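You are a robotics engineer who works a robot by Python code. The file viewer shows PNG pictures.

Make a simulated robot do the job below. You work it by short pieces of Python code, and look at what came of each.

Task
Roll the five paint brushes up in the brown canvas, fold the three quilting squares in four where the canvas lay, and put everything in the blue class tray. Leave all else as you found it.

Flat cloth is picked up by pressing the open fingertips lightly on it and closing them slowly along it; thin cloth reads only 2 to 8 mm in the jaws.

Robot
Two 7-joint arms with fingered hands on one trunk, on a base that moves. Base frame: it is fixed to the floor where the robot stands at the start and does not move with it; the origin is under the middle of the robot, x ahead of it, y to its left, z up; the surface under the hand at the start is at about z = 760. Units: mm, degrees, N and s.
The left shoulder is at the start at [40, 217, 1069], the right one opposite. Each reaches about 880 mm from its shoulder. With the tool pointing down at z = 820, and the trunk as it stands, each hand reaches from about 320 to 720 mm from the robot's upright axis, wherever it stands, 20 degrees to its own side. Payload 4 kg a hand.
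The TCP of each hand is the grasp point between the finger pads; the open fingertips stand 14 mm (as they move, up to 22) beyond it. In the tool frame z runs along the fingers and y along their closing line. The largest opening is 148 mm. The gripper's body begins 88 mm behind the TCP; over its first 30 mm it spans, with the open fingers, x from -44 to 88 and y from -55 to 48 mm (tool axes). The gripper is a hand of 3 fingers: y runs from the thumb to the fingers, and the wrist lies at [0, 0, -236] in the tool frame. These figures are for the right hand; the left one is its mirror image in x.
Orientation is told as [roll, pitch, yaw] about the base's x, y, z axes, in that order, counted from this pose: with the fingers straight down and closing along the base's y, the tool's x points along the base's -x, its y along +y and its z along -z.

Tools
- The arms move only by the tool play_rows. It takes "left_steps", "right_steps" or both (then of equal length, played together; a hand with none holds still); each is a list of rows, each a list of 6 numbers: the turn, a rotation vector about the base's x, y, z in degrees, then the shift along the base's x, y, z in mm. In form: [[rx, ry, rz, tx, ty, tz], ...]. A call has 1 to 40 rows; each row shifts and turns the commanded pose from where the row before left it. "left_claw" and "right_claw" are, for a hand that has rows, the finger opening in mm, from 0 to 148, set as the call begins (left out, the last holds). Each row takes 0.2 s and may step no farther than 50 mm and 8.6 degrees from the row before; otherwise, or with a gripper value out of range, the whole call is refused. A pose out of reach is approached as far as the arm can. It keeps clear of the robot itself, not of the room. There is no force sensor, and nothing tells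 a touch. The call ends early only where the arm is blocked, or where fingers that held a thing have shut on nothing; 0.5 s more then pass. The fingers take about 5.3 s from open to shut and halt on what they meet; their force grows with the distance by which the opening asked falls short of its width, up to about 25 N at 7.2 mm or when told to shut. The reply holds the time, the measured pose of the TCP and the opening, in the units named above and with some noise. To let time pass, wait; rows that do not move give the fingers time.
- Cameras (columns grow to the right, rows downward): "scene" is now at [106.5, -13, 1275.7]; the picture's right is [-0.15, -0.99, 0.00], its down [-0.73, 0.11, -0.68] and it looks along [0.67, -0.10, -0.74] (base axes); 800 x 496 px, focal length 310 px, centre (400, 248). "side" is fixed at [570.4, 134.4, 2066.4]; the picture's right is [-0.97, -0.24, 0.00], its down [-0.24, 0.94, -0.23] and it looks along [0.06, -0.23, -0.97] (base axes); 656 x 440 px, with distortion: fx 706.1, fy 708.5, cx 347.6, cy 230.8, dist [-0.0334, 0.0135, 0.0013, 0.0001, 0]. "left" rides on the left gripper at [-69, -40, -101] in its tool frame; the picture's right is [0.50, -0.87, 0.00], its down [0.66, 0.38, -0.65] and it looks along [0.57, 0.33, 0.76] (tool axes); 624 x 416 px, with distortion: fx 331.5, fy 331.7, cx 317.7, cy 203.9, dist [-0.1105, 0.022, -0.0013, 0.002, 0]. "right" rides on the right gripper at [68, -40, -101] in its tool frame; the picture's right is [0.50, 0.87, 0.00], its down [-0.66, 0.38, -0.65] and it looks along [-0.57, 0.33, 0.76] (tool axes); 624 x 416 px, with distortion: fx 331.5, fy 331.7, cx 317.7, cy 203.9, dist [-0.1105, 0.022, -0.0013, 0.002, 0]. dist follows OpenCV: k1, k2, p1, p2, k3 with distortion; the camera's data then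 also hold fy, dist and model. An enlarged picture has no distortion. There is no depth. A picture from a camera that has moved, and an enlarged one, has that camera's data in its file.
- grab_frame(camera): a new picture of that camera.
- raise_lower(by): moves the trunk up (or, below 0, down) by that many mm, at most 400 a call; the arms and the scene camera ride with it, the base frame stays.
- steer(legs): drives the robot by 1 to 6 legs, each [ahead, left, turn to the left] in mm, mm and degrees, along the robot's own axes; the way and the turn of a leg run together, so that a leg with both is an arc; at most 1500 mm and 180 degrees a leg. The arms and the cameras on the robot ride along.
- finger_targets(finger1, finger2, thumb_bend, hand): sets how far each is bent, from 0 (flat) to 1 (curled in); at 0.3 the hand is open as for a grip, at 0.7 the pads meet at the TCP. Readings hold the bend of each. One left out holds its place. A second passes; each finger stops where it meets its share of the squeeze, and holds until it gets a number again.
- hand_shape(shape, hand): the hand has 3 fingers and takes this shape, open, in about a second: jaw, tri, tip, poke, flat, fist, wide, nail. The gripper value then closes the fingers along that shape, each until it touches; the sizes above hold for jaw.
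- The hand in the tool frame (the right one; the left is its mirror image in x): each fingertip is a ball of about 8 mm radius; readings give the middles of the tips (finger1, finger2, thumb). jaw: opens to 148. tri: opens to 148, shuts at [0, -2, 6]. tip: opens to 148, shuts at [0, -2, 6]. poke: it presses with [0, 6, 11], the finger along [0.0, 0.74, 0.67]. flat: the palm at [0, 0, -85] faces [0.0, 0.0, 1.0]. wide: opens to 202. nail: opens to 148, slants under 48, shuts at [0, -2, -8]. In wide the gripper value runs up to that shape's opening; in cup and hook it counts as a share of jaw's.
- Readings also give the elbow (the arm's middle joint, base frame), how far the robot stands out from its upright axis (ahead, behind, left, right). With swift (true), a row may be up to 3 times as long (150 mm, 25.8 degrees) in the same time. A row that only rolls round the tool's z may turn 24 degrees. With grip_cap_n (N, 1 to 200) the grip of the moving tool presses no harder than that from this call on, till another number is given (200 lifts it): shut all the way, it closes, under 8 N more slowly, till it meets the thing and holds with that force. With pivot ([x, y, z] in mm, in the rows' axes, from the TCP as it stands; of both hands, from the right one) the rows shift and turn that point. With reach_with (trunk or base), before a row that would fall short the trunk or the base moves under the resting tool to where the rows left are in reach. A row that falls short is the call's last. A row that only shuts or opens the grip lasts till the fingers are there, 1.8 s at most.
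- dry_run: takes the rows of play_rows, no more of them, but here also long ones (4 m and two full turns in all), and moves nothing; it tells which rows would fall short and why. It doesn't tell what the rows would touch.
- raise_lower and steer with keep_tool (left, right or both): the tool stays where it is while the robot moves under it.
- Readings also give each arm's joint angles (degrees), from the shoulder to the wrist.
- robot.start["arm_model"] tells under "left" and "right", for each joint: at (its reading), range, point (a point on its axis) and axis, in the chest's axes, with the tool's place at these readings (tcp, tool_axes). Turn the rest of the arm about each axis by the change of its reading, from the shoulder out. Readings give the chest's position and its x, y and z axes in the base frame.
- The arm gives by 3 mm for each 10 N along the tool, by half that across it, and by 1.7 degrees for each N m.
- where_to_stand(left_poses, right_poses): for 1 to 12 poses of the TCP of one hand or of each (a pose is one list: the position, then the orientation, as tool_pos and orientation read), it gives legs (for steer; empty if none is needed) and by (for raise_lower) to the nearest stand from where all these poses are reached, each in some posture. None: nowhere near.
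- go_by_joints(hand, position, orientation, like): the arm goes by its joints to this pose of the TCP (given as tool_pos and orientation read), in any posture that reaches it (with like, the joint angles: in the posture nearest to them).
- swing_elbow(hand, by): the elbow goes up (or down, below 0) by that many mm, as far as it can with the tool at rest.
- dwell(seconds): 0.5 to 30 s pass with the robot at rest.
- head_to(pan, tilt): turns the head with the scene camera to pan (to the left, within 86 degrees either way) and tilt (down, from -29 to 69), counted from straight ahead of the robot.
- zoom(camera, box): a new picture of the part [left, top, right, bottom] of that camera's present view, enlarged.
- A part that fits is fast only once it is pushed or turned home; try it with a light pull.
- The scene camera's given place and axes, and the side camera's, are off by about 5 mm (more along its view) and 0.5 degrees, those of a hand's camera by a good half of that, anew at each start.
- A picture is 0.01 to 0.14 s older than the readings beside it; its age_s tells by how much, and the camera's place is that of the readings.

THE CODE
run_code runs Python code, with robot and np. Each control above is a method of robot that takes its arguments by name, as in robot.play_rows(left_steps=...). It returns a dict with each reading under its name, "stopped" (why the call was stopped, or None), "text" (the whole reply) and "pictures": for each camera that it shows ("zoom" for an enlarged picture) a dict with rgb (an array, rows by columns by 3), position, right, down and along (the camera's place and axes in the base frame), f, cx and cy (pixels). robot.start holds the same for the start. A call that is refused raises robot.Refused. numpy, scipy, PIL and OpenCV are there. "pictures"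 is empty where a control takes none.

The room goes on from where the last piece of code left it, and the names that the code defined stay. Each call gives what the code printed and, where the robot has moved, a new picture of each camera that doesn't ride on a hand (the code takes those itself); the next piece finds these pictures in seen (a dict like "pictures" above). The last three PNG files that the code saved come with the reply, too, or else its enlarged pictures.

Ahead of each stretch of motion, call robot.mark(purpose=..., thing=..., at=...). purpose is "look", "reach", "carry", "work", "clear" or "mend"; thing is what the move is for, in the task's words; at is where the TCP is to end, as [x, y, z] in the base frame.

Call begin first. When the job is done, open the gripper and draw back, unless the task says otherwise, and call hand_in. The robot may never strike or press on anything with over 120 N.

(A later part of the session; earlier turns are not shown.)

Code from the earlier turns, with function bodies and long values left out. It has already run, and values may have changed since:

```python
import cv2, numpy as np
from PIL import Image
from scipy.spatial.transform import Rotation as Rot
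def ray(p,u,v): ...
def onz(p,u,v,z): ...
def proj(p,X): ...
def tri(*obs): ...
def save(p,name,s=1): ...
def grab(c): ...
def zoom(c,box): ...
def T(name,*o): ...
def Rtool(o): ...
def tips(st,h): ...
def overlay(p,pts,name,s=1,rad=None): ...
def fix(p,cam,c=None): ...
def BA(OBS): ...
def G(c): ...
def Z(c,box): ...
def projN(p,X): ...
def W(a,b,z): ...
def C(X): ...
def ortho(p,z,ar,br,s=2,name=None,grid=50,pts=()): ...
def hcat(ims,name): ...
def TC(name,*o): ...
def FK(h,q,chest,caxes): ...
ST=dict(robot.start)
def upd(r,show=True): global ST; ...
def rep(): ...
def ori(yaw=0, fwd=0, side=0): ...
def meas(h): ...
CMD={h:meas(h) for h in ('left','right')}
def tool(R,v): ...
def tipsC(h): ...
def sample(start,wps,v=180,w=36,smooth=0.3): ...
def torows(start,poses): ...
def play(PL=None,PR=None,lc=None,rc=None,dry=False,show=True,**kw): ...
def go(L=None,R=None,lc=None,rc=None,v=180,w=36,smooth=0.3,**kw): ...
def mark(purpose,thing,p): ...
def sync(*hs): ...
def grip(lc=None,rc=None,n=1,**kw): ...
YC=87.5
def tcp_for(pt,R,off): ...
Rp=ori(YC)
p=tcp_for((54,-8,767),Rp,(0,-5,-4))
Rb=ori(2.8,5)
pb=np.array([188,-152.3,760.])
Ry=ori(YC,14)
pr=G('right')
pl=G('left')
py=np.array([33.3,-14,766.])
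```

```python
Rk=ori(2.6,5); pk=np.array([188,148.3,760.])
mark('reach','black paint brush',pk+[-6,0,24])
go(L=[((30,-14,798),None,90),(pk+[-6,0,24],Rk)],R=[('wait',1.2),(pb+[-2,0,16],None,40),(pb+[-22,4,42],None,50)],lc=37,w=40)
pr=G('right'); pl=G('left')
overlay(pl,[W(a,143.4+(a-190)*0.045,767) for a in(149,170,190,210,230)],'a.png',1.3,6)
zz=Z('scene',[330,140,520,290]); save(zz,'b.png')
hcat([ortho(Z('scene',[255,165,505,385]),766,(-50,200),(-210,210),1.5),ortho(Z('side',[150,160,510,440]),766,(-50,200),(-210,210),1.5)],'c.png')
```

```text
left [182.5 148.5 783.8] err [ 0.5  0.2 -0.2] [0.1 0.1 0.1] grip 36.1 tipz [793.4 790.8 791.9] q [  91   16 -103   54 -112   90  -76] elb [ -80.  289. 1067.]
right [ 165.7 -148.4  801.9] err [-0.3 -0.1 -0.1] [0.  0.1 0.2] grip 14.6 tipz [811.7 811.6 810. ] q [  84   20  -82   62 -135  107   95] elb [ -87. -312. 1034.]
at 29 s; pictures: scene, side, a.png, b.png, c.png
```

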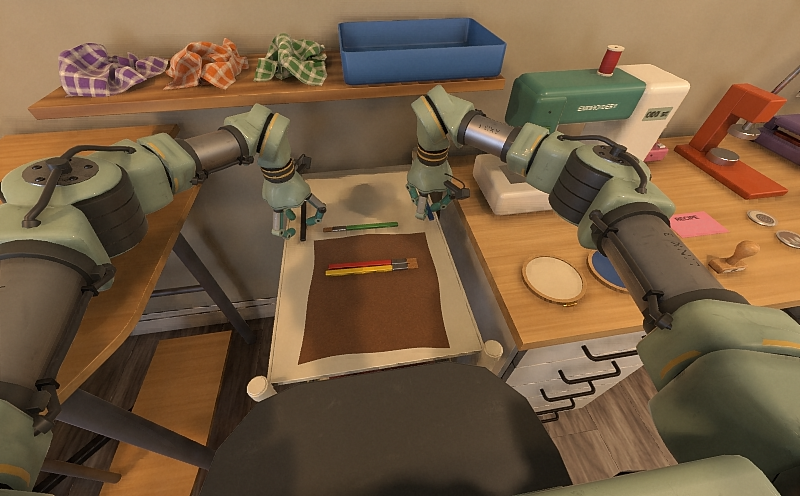

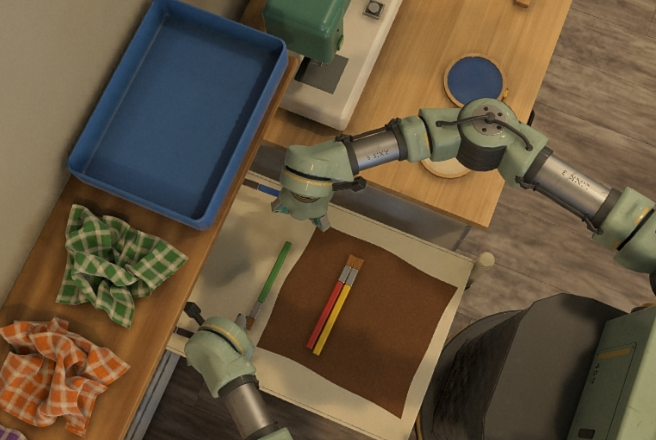

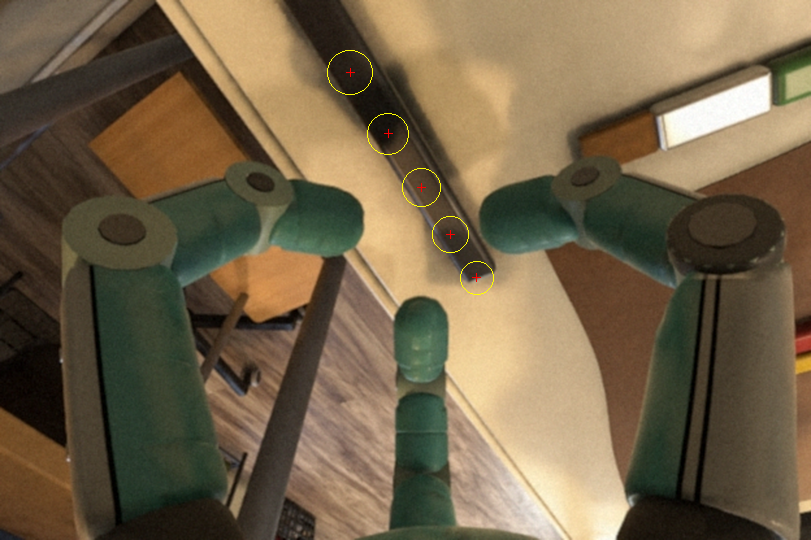

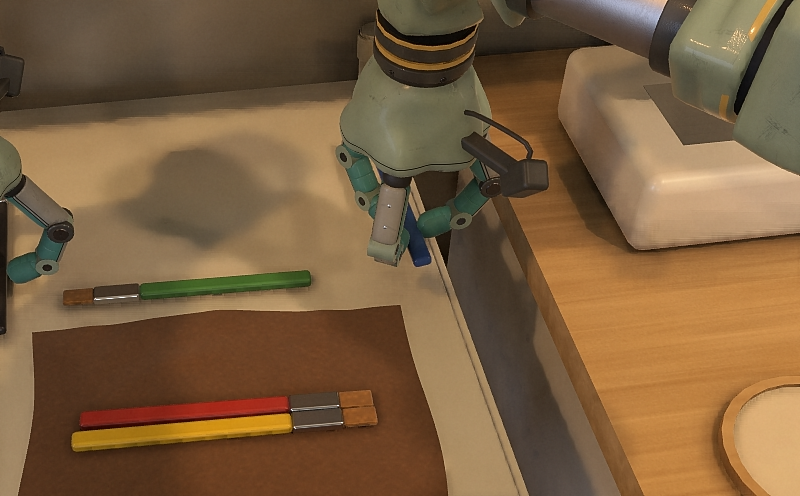

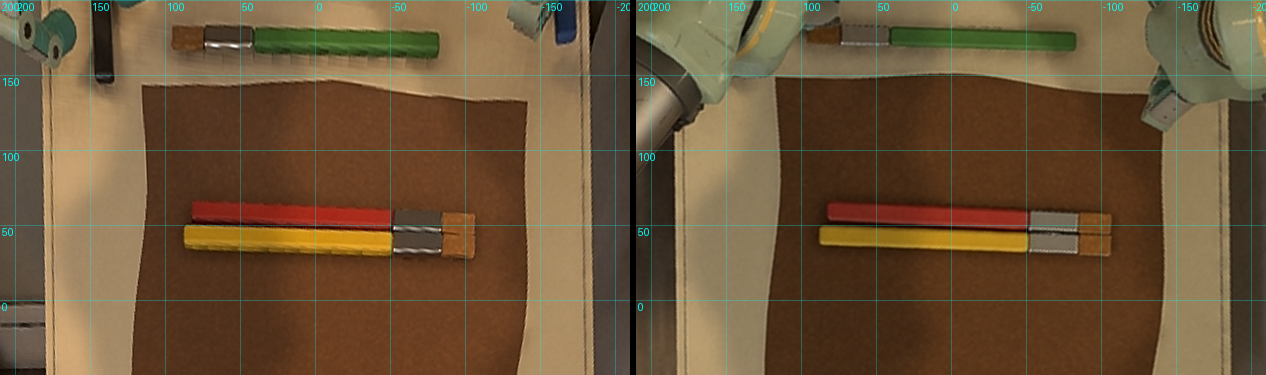

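```python
p,R=meas('right')
# where the brush would be if it had stayed level as gripped
pts=[np.array([a,-157.2+(a-190)*0.049,767])-np.array([188.2,-152.3,760.6])+p for a in (153,220,286,338)]
overlay(pr,[W(*q) for q in pts],'a.png',1.5,6)
```

```text
at 29 s; pictures: a.png
```

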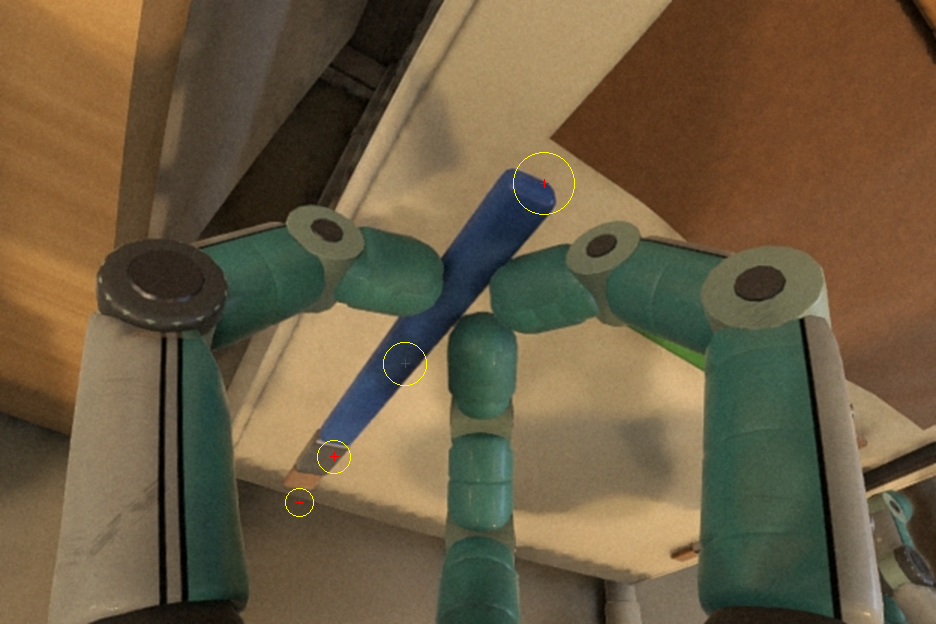

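```python
sync()
Rp=ori(YC,14,7.5); p=tcp_for((22,-67,772),Rp,(0,-5,-4)); print(p, (p+tool(Rp,[[10,7,-9],[-10,7,-9],[0,-17.5,-8],[-150,-5,17]])))
mark('carry','blue paint brush',p)
pk=np.array([188,147.5,760.])
go(R=[(p+[6,-6,34],Rp),(p+[0,0,10],None,70),(p,None,25)],L=[('wait',2.0),(pk+[-0.5,0,8],None,50),(pk+[0,0,0.2],None,25)],w=38)
save(G('right'),'a.png')
hcat([ortho(Z('scene',[255,165,505,385]),769,(-50,200),(-210,210),1.5),ortho(Z('side',[150,160,510,440]),769,(-50,200),(-210,210),1.5)],'c.png')
```

```text
[ 18.1 -66.3 767. ] [[  9.  -77.  772.6]
 [  9.3 -57.2 775.3]
 [ 33.2 -68.1 778.8]
 [ 28.7  84.3 772.4]]
left [187.9 147.5 761.5] err [-0.1  0.   1.3] [0.2 0.1 0.2] grip 36.5 tipz [771.2 768.7 769.6] q [  88   14 -103   49 -111   89  -78] elb [ -78.  277. 1051.]
right [ 17.3 -66.3 767.6] err [-0.8 -0.1  0.6] [ 0.1 -0.1 -0.1] grip 14.6 tipz [774.7 775.6 779.7] q [  82   29  -93  111 -140   92   59] elb [-110. -368. 1021.]
at 33 s; pictures: scene, side, a.png, c.png
```

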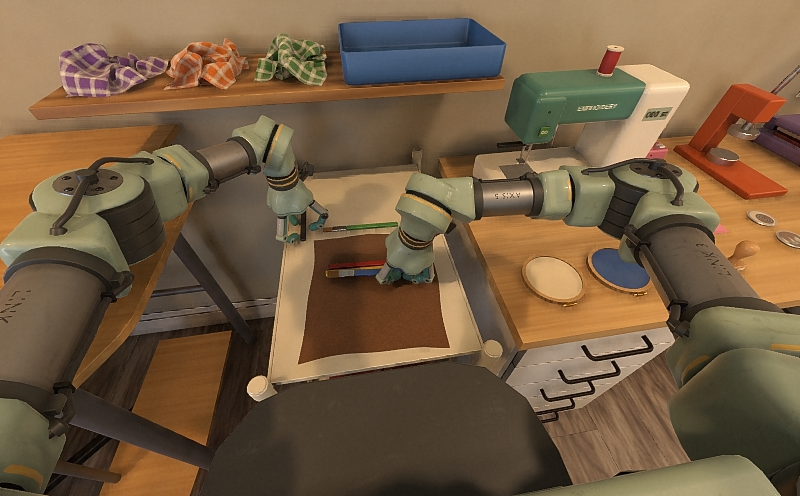

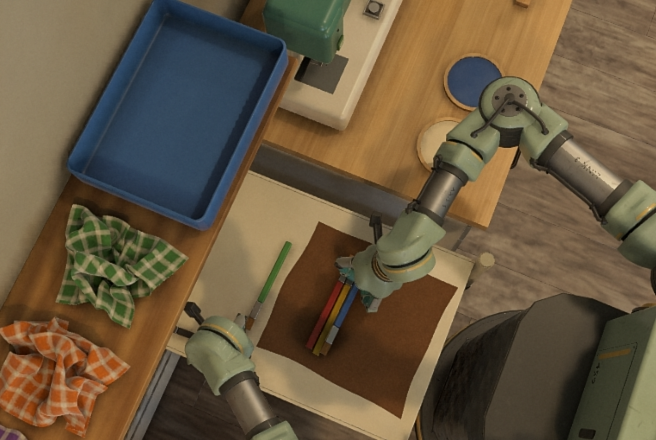

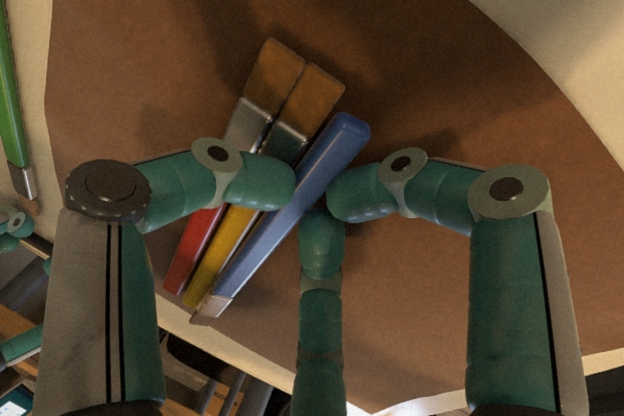

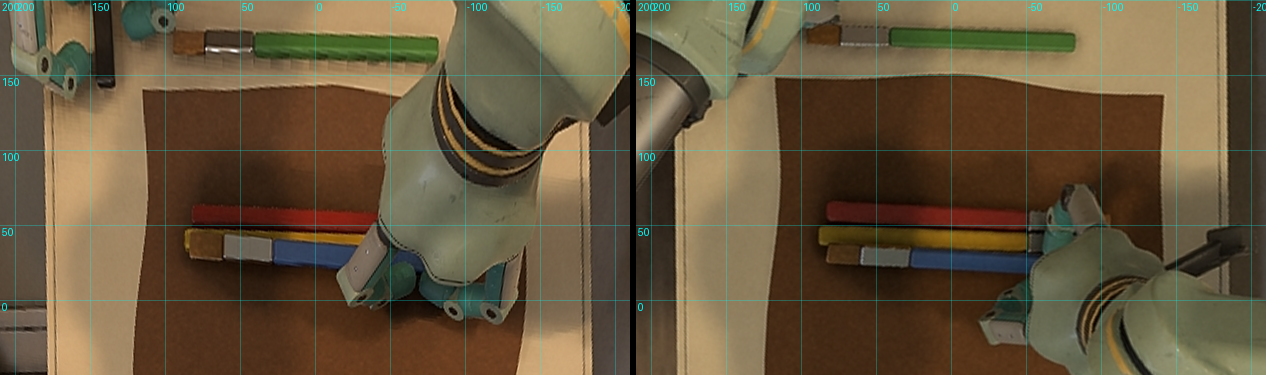

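```python
p=CMD['right'][0]+[-1.5,0,-2.2]
play([CMD['left']]*5,sample(CMD['right'],[(p,None,10)]),lc=0,grip_cap_n=5)
grip(rc=28)
# right goes on to the green brush, left lifts the black
Rg=ori(88.7,3); pg=np.array([174-5.,7,760])
print(tool(Rg,[[22,13,-8],[-22,13,-8],[0,-26,-8]])+pg)
save(G('right'),'a.png');save(G('left'),'b.png')
```

```text
left [188.2 147.7 760.5] err [0.2 0.2 0.3] [0.1 0.  0.2] grip 17.4 tipz [769.9 768.8 770. ] q [  88   14 -103   49 -112   88  -78] elb [ -78.  278. 1051.]
right [ 15.8 -66.3 765.4] err [-0.8  0.   0.6] [ 0.1 -0.1 -0.1] grip 14.6 tipz [772.5 773.4 777.5] q [  82   29  -93  112 -140   92   60] elb [-110. -369. 1020.]
right [ 15.9 -66.2 765.5] err [-0.7  0.   0.7] [ 0.1 -0.1 -0.1] grip 27.6 tipz [767.8 773.  778. ] q [  82   29  -93  112 -140   92   60] elb [-110. -369. 1020.]
[[155.1 -14.7 767.3]
 [156.1  29.3 767.3]
 [194.5   6.4 769.3]]
at 37 s; pictures: scene, side, a.png, b.png
```

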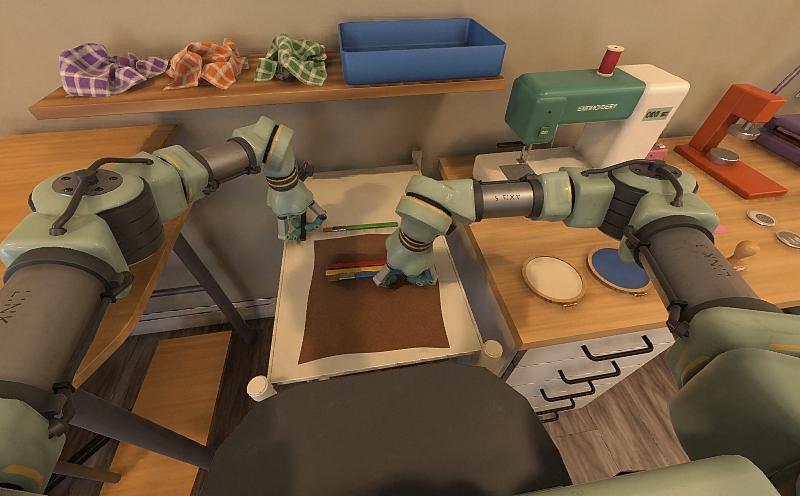

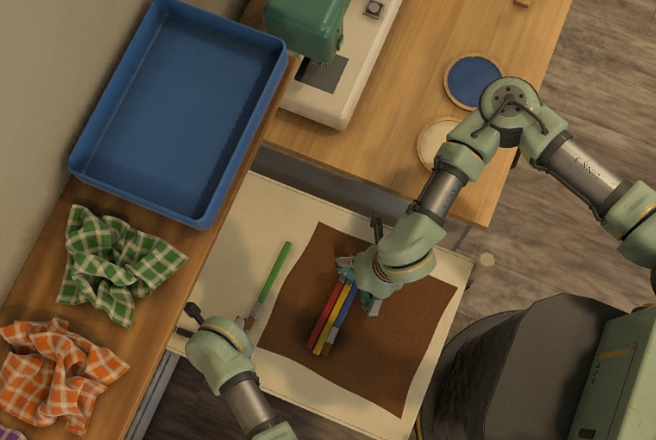

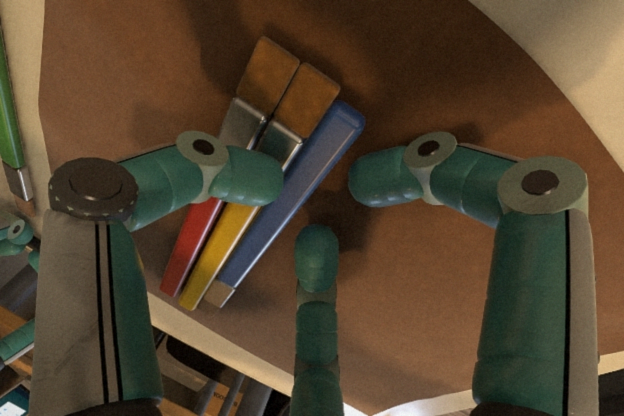

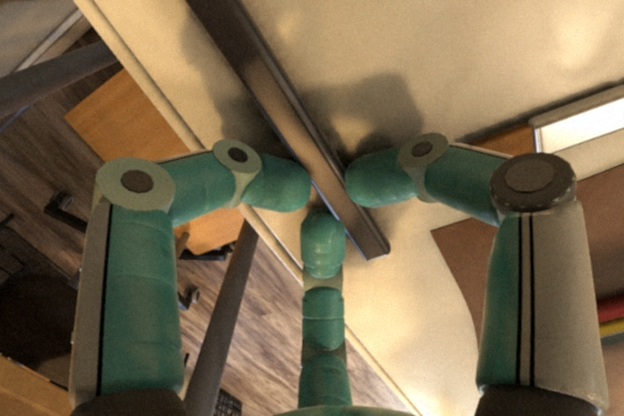

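```python
sync()
Rp=ori(YC-180,0,-7.5); p=tcp_for((50,50,777),Rp,(0,-5,-4)); print(p)
mark('carry','black paint brush',p+[0,0,16])
L=[(pk+[-2,0,18],None,40),(pk+[-25,-8,42],ori(-8,5),70),(p+[0,0,30],Rp),(p+[0,0,16],None,50)]
Rr=[((14,-70,800),None,90),((120,-120,850),ori(88.7,8,3))]
go(L=L,R=Rr,w=38,dry=True)
go(L=L,R=Rr,rc=32,w=38)
save(G('left'),'a.png')
hcat([ortho(Z('scene',[255,165,505,385]),769,(-50,200),(-210,210),1.5),ortho(Z('side',[150,160,510,440]),769,(-50,200),(-210,210),1.5)],'c.png')
```

```text
[ 55.   49.3 773.1]
19 rows: every row is in reach
left fingertips at the last pose, as now bent (base frame): [[657.0, 10.0, 799.0], [663.0, 33.0, 796.0], [635.0, 27.0, 798.0]]
right fingertips at the last pose, as now bent (base frame): [[676.0, -172.0, 855.0], [682.0, -135.0, 857.0], [711.0, -159.0, 861.0]]
left [ 53.6  49.3 789.4] err [-1.3  0.   0.3] [ 0.1  0.2 -0. ] grip 17.2 tipz [798.4 797.6 798.8] q [  94   20 -105   87 -106   83 -141] elb [ -88.  316. 1088.]
right [ 120.4 -119.9  850.2] err [0.4 0.1 0.2] [-0.1 -0.1  0.1] grip 31.1 tipz [855.2 857.4 860.7] q [  94   26  -94   82 -122   98   28] elb [ -98. -347. 1091.]
at 41 s; pictures: scene, side, a.png, c.png
```

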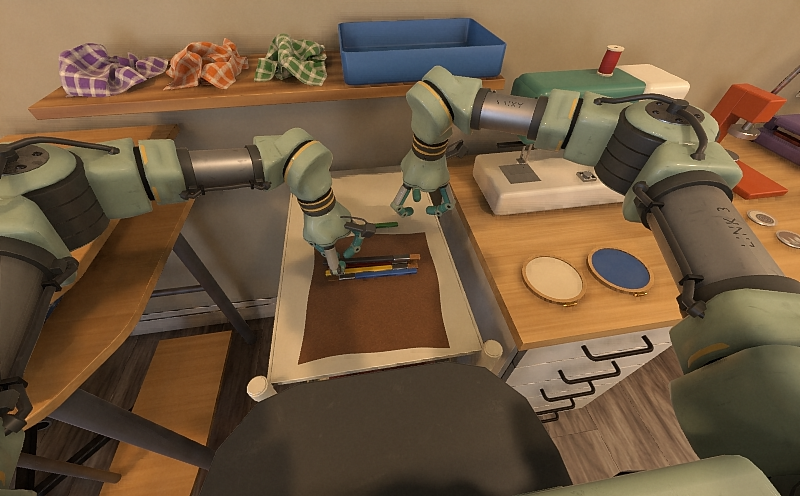

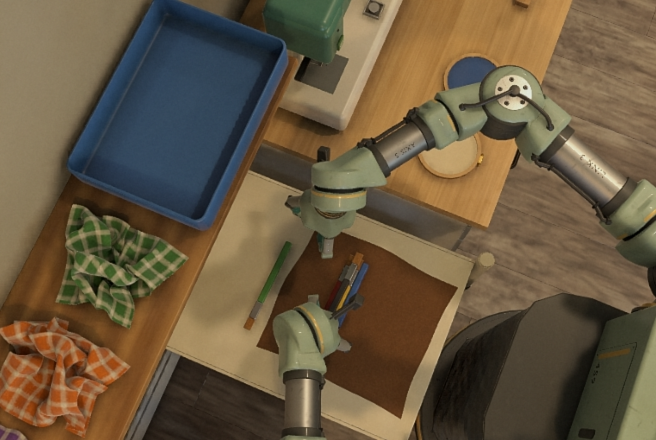

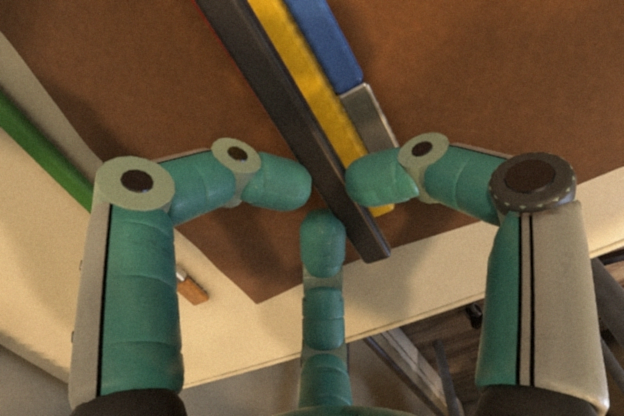

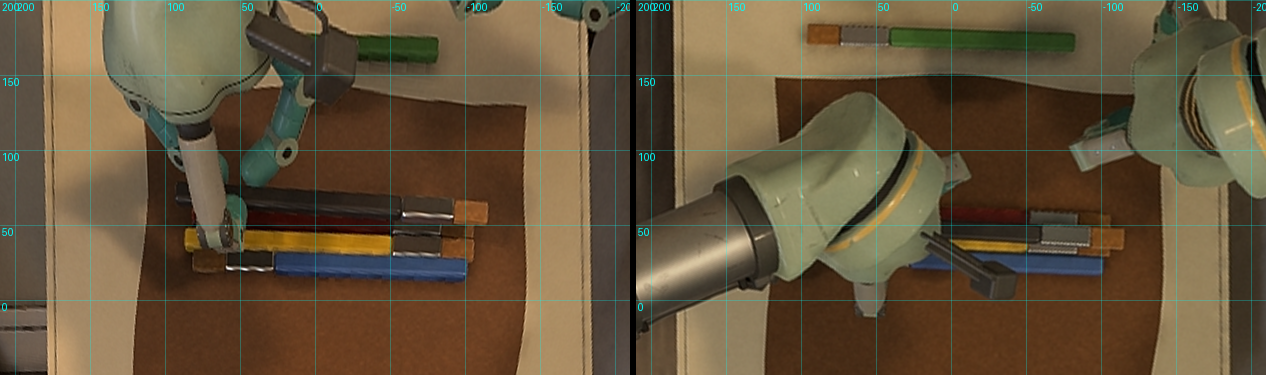

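```python
sync()
p=np.array([56.2,51.5,773.]); Rp=ori(YC-180+0.6,0,-7.5)
mark('carry','black paint brush',p)
go(L=[(p+[0,0,6],Rp,50),(p,None,20)])
grip(lc=28)
Rg=ori(88.7,2); pg=np.array([170.3,7,760])
mark('reach','green paint brush',pg+[-3,0,22])
go(L=[(p+[0,5,30],None,90),((60,175,835),ori(-20,0,0))],R=[('wait',0.9),(pg+[-8,-15,40],Rg),(pg+[-3,0,22],None,90)],w=40)
pr=G('right'); overlay(pr,[W(174.3+(b-7)*0.022,b,767) for b in(-40,-15,7,30,55)],'a.png',1.3,6)
hcat([ortho(Z('scene',[255,165,505,385]),772,(-50,200),(-210,210),1.5),ortho(Z('side',[150,160,510,440]),772,(-50,200),(-210,210),1.5)],'c.png')
```

```text
left [ 56.   51.4 772.8] err [-0.2 -0.1 -0.2] [ 0.2  0.2 -0.1] grip 16.4 tipz [781.8 780.2 781.4] q [  93   20 -105   86 -107   82 -141] elb [ -86.  315. 1077.]
left [ 56.   51.3 772.7] err [-0.2 -0.2 -0.3] [ 0.1  0.2 -0.1] grip 27.0 tipz [783.6 778.9 780.1] q [  93   20 -105   86 -107   82 -141] elb [ -86.  315. 1077.]
left [ 60.3 174.5 834.7] err [ 0.3 -0.5 -0.3] [ 0.  -0.  -0.2] grip 27.7 tipz [843.1 842.4 842.2] q [ 100   32 -105   91 -111   96  -82] elb [-119.  388. 1118.]
right [166.9   6.6 781.5] err [-0.4 -0.4 -0.5] [ 0.1 -0.1  0.3] grip 31.1 tipz [788.9 789.  789.7] q [  87   -6  -98   34 -117   98   11] elb [ -80. -147. 1049.]
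at 47 s; pictures: scene, side, a.png, c.png
```

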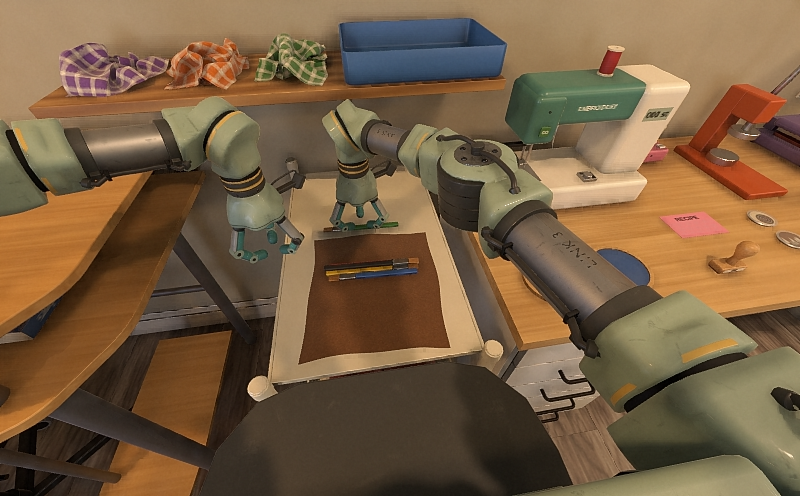

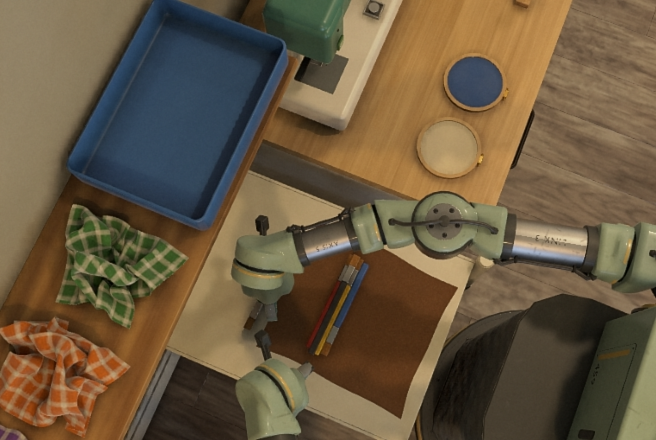

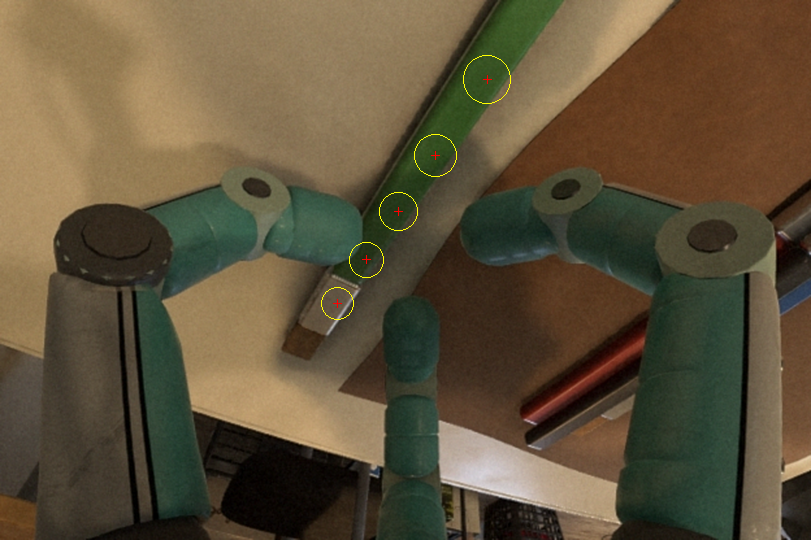

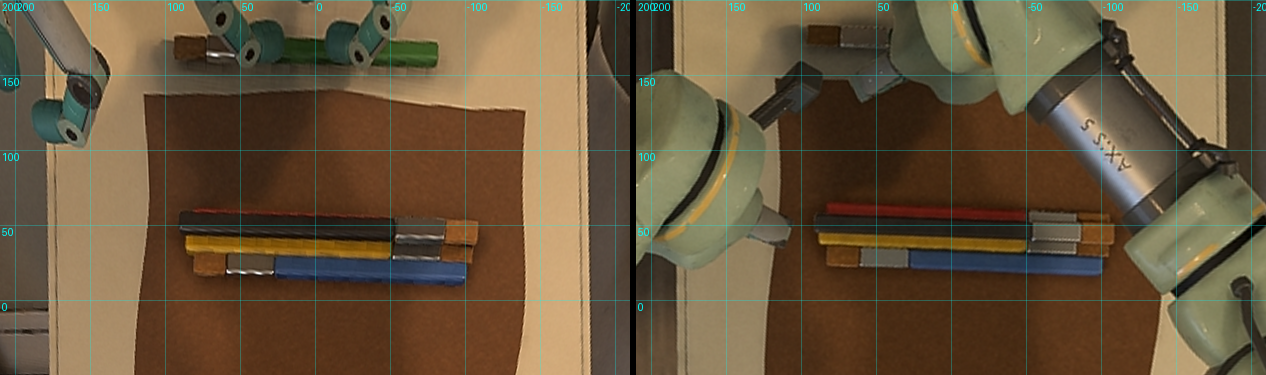

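```python
sync()
pg=np.array([171.3,7,759.8])
mark('reach','green paint brush',pg)
go(R=[(pg+[0,0,9],None,60),(pg,None,25)])
grip(rc=0,grip_cap_n=5)
Rp=ori(YC+0.3,14); p=np.array([26.5,-10,774.5])
mark('carry','green paint brush',p+[0,0,12])
go(R=[(pg+[-1,0,18],None,40),(pg+[-25,-3,40],ori(88.5,5),90),(p+[4,0,28],Rp,150),(p+[0,0,12],None,60)])
save(G('right'),'a.png')
hcat([ortho(Z('scene',[255,165,505,385]),775,(-50,200),(-210,210),1.5),ortho(Z('side',[150,160,510,440]),775,(-50,200),(-210,210),1.5)],'c.png')
```

```text
right [171.5   7.4 760.3] err [0.2 0.4 0.5] [ 0.1 -0.1  0.3] grip 31.1 tipz [767.7 767.8 768.5] q [  85   -9  -98   26 -117   96    7] elb [ -85. -129. 1034.]
right [171.4   7.4 760.7] err [0.1 0.4 0.9] [ 0.2 -0.1  0.3] grip 15.6 tipz [769.2 770.2 769.3] q [  85   -9  -98   26 -116   96    7] elb [ -85. -129. 1034.]
right [ 26.6  -9.6 786.7] err [0.1 0.4 0.2] [-0.   0.2  0.1] grip 14.6 tipz [793.4 794.  798.7] q [  89   15  -98  102 -137   98   61] elb [ -80. -284. 1057.]
at 55 s; pictures: scene, side, a.png, c.png
```

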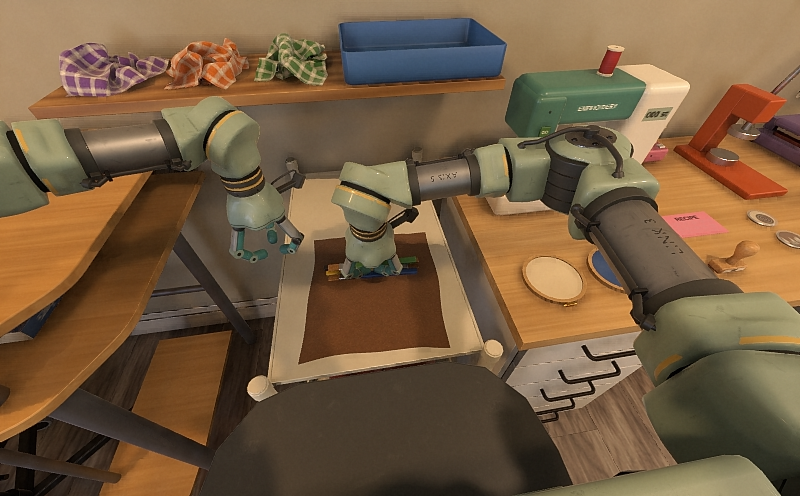

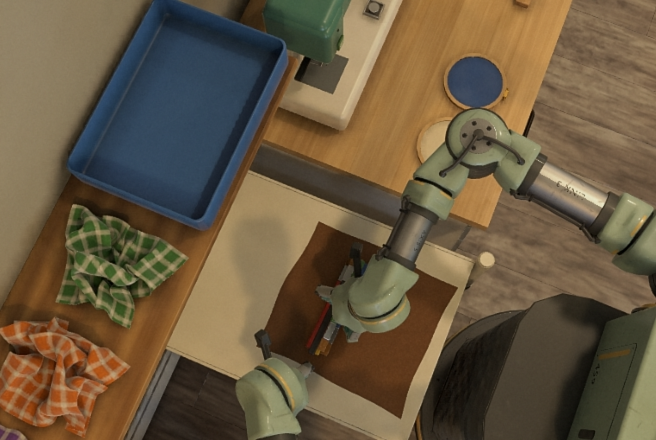

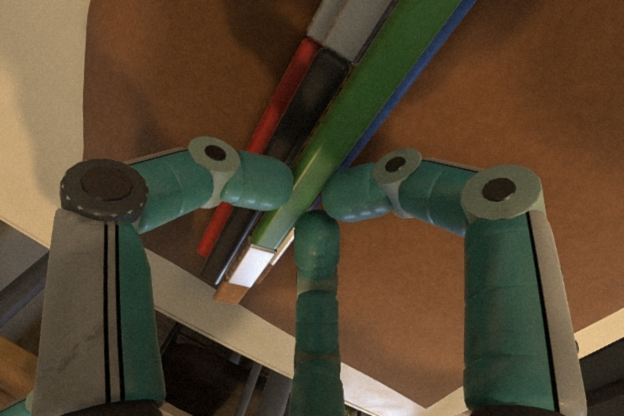

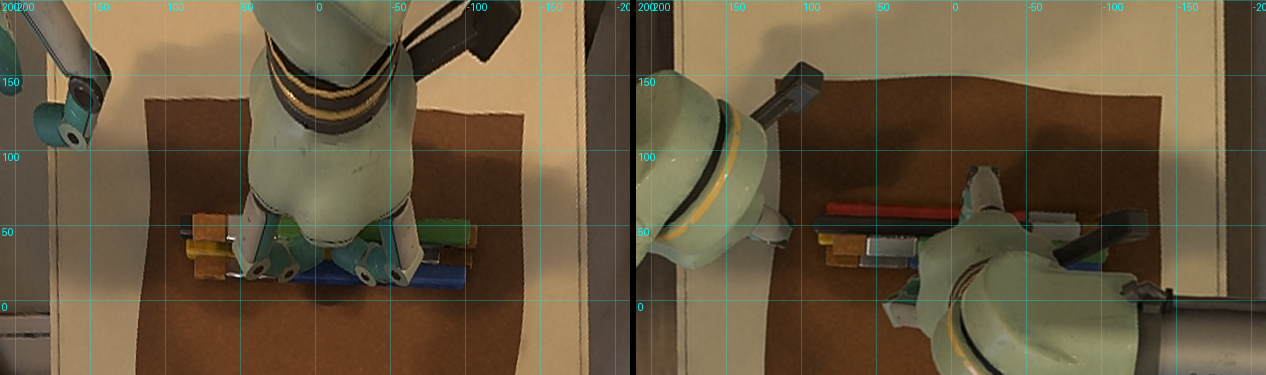

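```python
sync()
p=np.array([27.5,-9,774.8])
mark('carry','green paint brush',p)
go(R=[(p,None,25)])
grip(rc=28)
mark('reach','brown canvas',(112,-90,800))
go(R=[(p+[-2,0,28],None,90),((80,-105,830),ori(YC,4))],L=[((75,140,835),ori(20))],w=40)
for h in ('right','left'): upd(robot.hand_shape(shape='jaw',hand=h),False)
go(R=[((112,-92,803),ori(YC),20)],L=[((100,125,825),ori(YC-25),40),((119,72,803),ori(YC),40)],lc=46,rc=46,w=30,grip_cap_n=200)
print(ST['left_fingertips'],ST['right_fingertips'],ST['left_bend'],ST['right_bend'])
save(G('right'),'a.png');save(G('left'),'b.png')
hcat([ortho(Z('scene',[255,165,505,385]),762,(-170,200),(-210,210),1.5),ortho(Z('side',[150,160,510,440]),762,(-170,200),(-210,210),1.5)],'c.png')
```

```text
right [ 27.2  -9.3 774.7] err [-0.3 -0.3 -0.1] [-0.   0.1  0. ] grip 14.6 tipz [781.4 782.  786.7] q [  88   15  -98  102 -138   97   61] elb [ -80. -283. 1049.]
right [ 27.5  -9.2 774.6] err [-0.  -0.2 -0.2] [-0.   0.1  0. ] grip 27.4 tipz [778.9 781.4 787.7] q [  88   15  -98  102 -138   97   61] elb [ -80. -282. 1049.]
left [ 75.3 139.8 834.8] err [ 0.3 -0.2 -0.2] [ 0.  -0.1 -0.1] grip 27.7 tipz [843.2 842.5 842.3] q [  97   27 -101   86 -114  100  -43] elb [-103.  357. 1105.]
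right [  80.  -105.7  830.2] err [ 0.  -0.7  0.2] [ 0.4  0.1 -0. ] grip 27.2 tipz [836.5 839.1 839.8] q [  94   25  -96   88 -121  100   35] elb [ -95. -340. 1089.]
left [118.9  71.8 802.5] err [-0.1 -0.2 -0.5] [ 0.   0.1 -0.1] grip 45.4 tipz [797.3 797.  796.6] q [  89   14  -94   66 -122  104   18] elb [ -78.  274. 1060.]
right [111.7 -92.8 802.8] err [-0.3 -0.8 -0.2] [ 0.   0.1 -0. ] grip 45.2 tipz [796.8 796.8 797.2] q [  91   18  -98   71 -117  100   25] elb [ -82. -296. 1073.]
[[-27.7, 16.5, 5.2], [26.1, 15.7, 5.5], [-0.1, -31.0, 5.8]] [[27.4, 15.2, 6.0], [-26.9, 15.3, 6.0], [-0.3, -31.0, 5.5]] [0.57, 0.58, 0.58] [0.58, 0.58, 0.58]
at 65 s; pictures: scene, side, a.png, b.png, c.png
```

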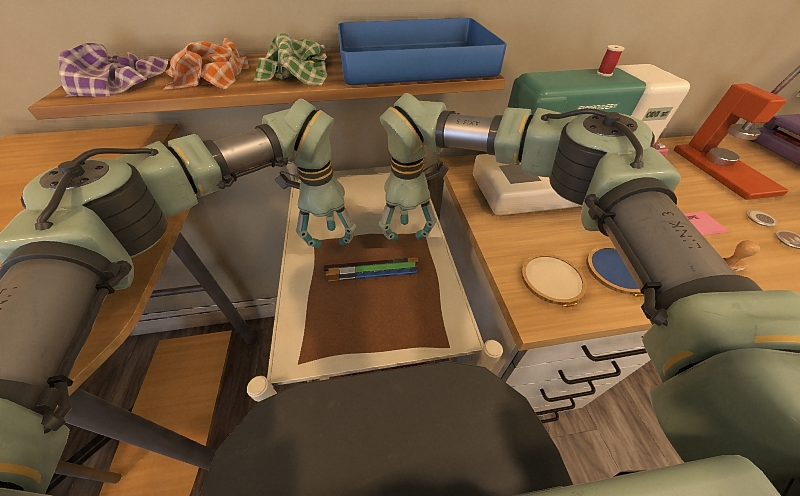

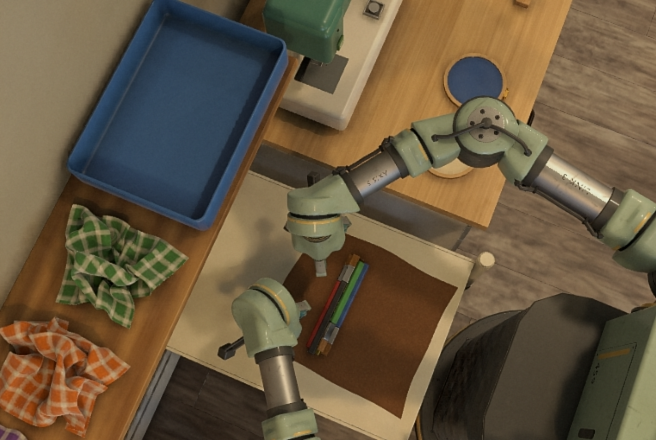

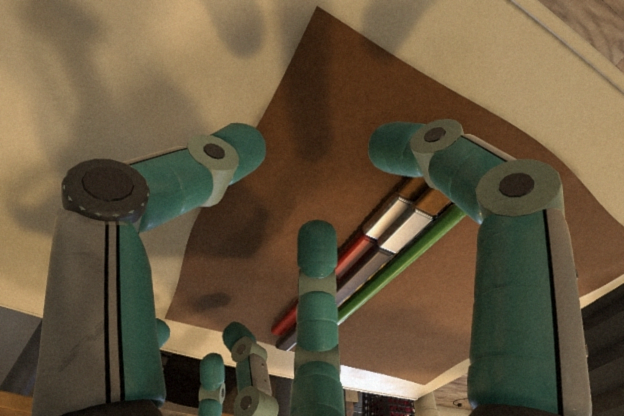

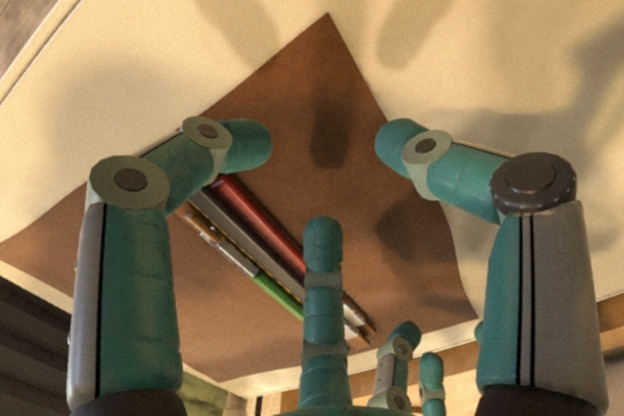

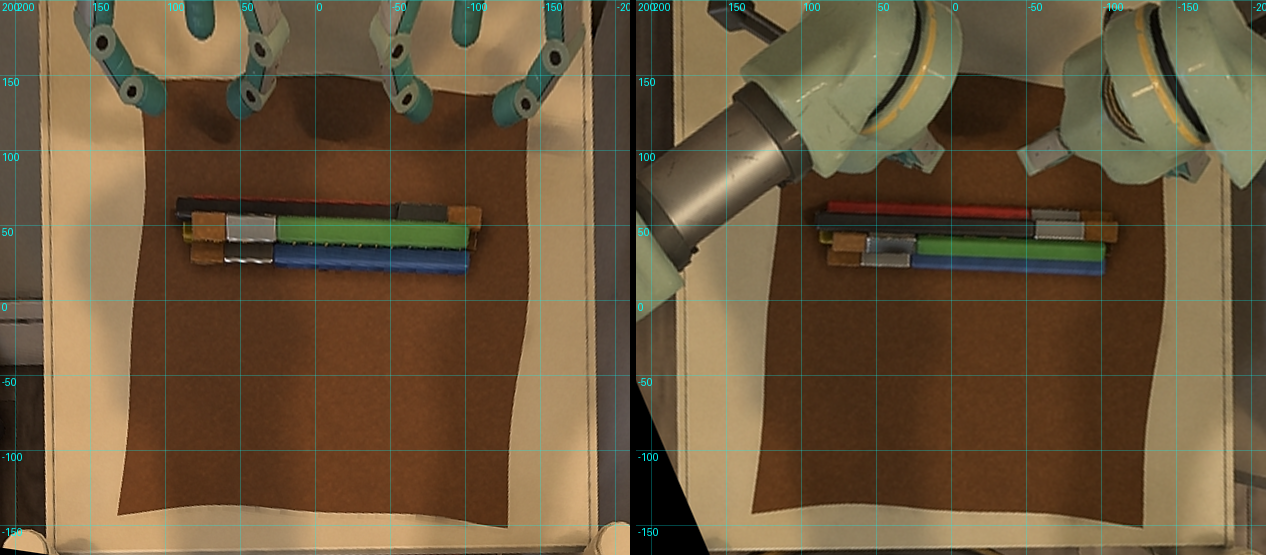

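```python
sync()
pL=np.array([115,70,774.]);pR=np.array([106,-91,774.])
mark('reach','brown canvas',pR)
go(L=[(pL+[0,0,8],None,60),(pL,None,20)],R=[(pR+[0,0,8],None,60),(pR,None,20)])
go(L=[(pL+[-8,-15,0],None,10.5),('wait',0.4)],R=[(pR+[-7,15,0],None,10.3),('wait',0.4)],lc=0,rc=0,smooth=0.05)
print(ST['left_fingertips'],ST['right_fingertips'])
def hands(name='a.png',s=1):
    ps=[G('left'),G('right')]
    hcat([Image.fromarray(np.asarray(p['rgb']).astype(np.uint8)).resize((int(624*s),int(416*s))) for p in ps],name); return ps
hands(); save(Z('scene',[280,190,470,310]),'b.png')
```

```text
left [115.   70.3 776.1] err [0.  0.3 2.1] [-0.  -0.1 -0.1] grip 45.6 tipz [770.9 770.6 770.4] q [  86   14  -94   67 -123  102   20] elb [ -79.  275. 1043.]
right [106.  -91.4 774.8] err [ 0.  -0.4  0.8] [ 0. -0.  0.] grip 45.2 tipz [768.8 768.3 769.3] q [  88   18  -98   72 -119   98   28] elb [ -82. -298. 1055.]
left [107.5  54.3 776.9] err [ 0.5 -0.7  2.9] [-0.1 -0.1 -0.1] grip 0.0 tipz [771.2 770.  769.8] q [  86   12  -94   68 -124  102   22] elb [ -78.  267. 1043.]
right [ 99.4 -74.9 776. ] err [0.4 1.1 2. ] [ 0.1 -0.   0.1] grip 0.0 tipz [768.6 769.9 769.6] q [  88   16  -98   73 -119   98   30] elb [ -81. -289. 1055.]
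[[-7.3, 6.3, 5.7], [8.1, 6.8, 6.9], [-0.4, -5.3, 7.1]] [[6.5, 6.4, 7.4], [-7.5, 6.2, 6.1], [0.1, -6.7, 6.4]]
at 70 s; pictures: scene, side, a.png, b.png
```

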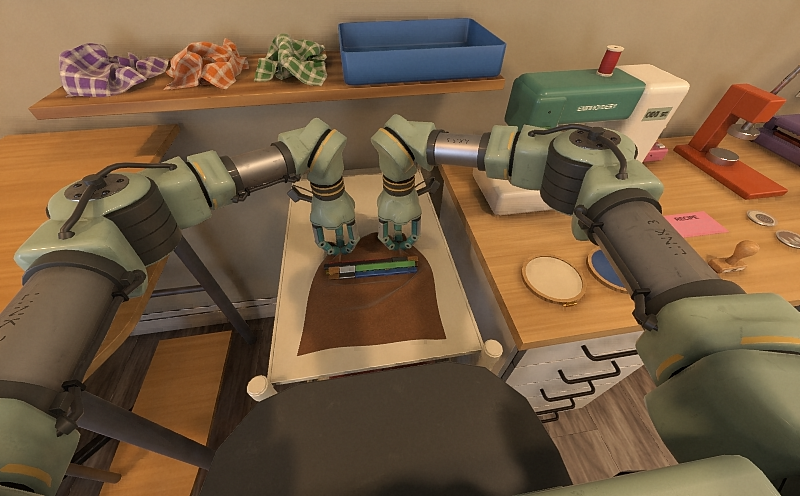

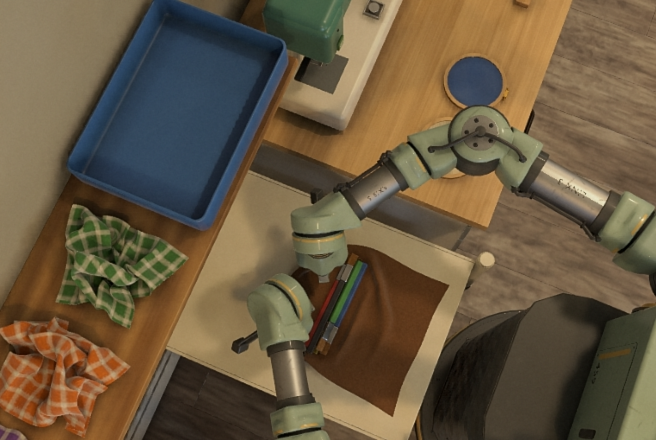

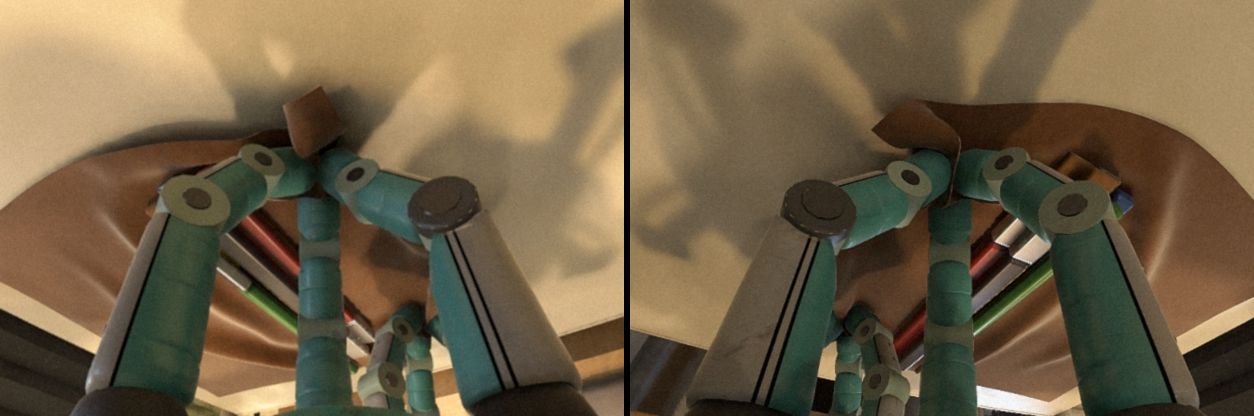

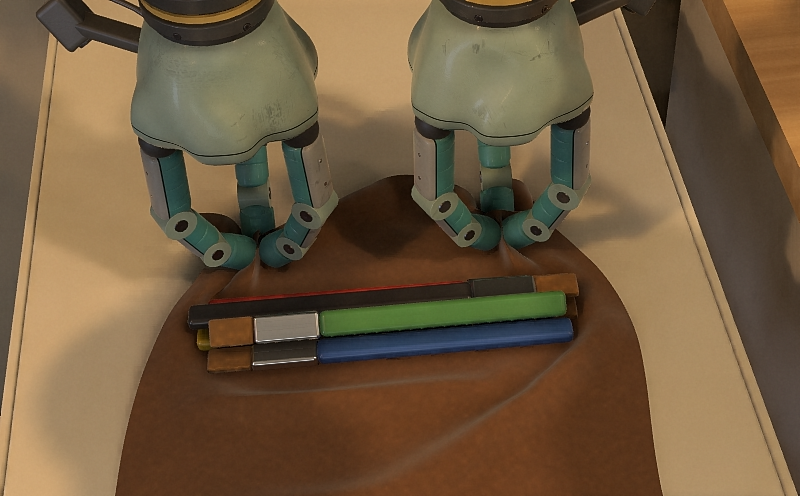

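```python
RY=Rot.from_euler('z',YC-90,degrees=True)
def oriR(fwd,side=0): return RY*ori(90,fwd,side)
def Qpose(piv,rel,fwd,side=0,off=(0,0,6)):
    R=oriR(fwd,side); q=np.array(piv,float)+RY.apply([rel[0],0,rel[1]]); return (q-tool(R,off),R)
pvL=(66,56,762);pvR=(59,-77,762)
arc=[((40,16),0),((32,29),5),((10,43),20),((-15,41),38),((-32,31),55),((-42,27),60)]
go(L=[Qpose(pvL,*x) for x in arc],R=[Qpose(pvR,*x) for x in arc],v=45,w=25,dry=True)
mark('work','brown canvas',Qpose(pvR,*arc[3])[0])
go(L=[Qpose(pvL,*x) for x in arc[:4]],R=[Qpose(pvR,*x) for x in arc[:4]],v=40,w=22)
hands(); save(Z('scene',[280,190,470,310]),'b.png'); save(Z('side',[240,200,440,400]),'c.png')
```

```text
16 rows: left hand would fall short: row 13, 14, 15 (row 13: joint 3, 5 at its end (1 is at the shoulder); short by 7.0 mm and 5.0 degrees; another posture of the arm reaches the last pose; with reach_with the robot looks for a place from which the rows are in reach)
right hand would fall short: row 13, 14, 15 (row 13: joint 3, 5 at its end (1 is at the shoulder); short by 6.0 mm and 5.0 degrees; another posture of the arm reaches the last pose; with reach_with the robot looks for a place from which the rows are in reach)
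left fingertips at the last pose, as now bent (base frame): [[622.0, 44.0, 783.0], [620.0, 28.0, 782.0], [627.0, 35.0, 793.0]]
right fingertips at the last pose, as now bent (base frame): [[593.0, -100.0, 783.0], [595.0, -86.0, 784.0], [600.0, -95.0, 795.0]]
left [ 47.   56.7 807.3] err [-0.3 -0.2 -0.4] [ 0.1 -0.  -0. ] grip 0.0 tipz [799.3 797.7 805. ] q [  94   22 -110  120 -164   96   77] elb [ -90.  328. 1083.]
right [ 40.3 -75.1 807.5] err [ 0.   1.1 -0.2] [0.2 0.1 0.2] grip 0.0 tipz [797.7 798.9 805.9] q [  95   23 -112  123 -165   98   82] elb [ -92. -332. 1093.]
at 76 s; pictures: scene, side, a.png, b.png, c.png
```

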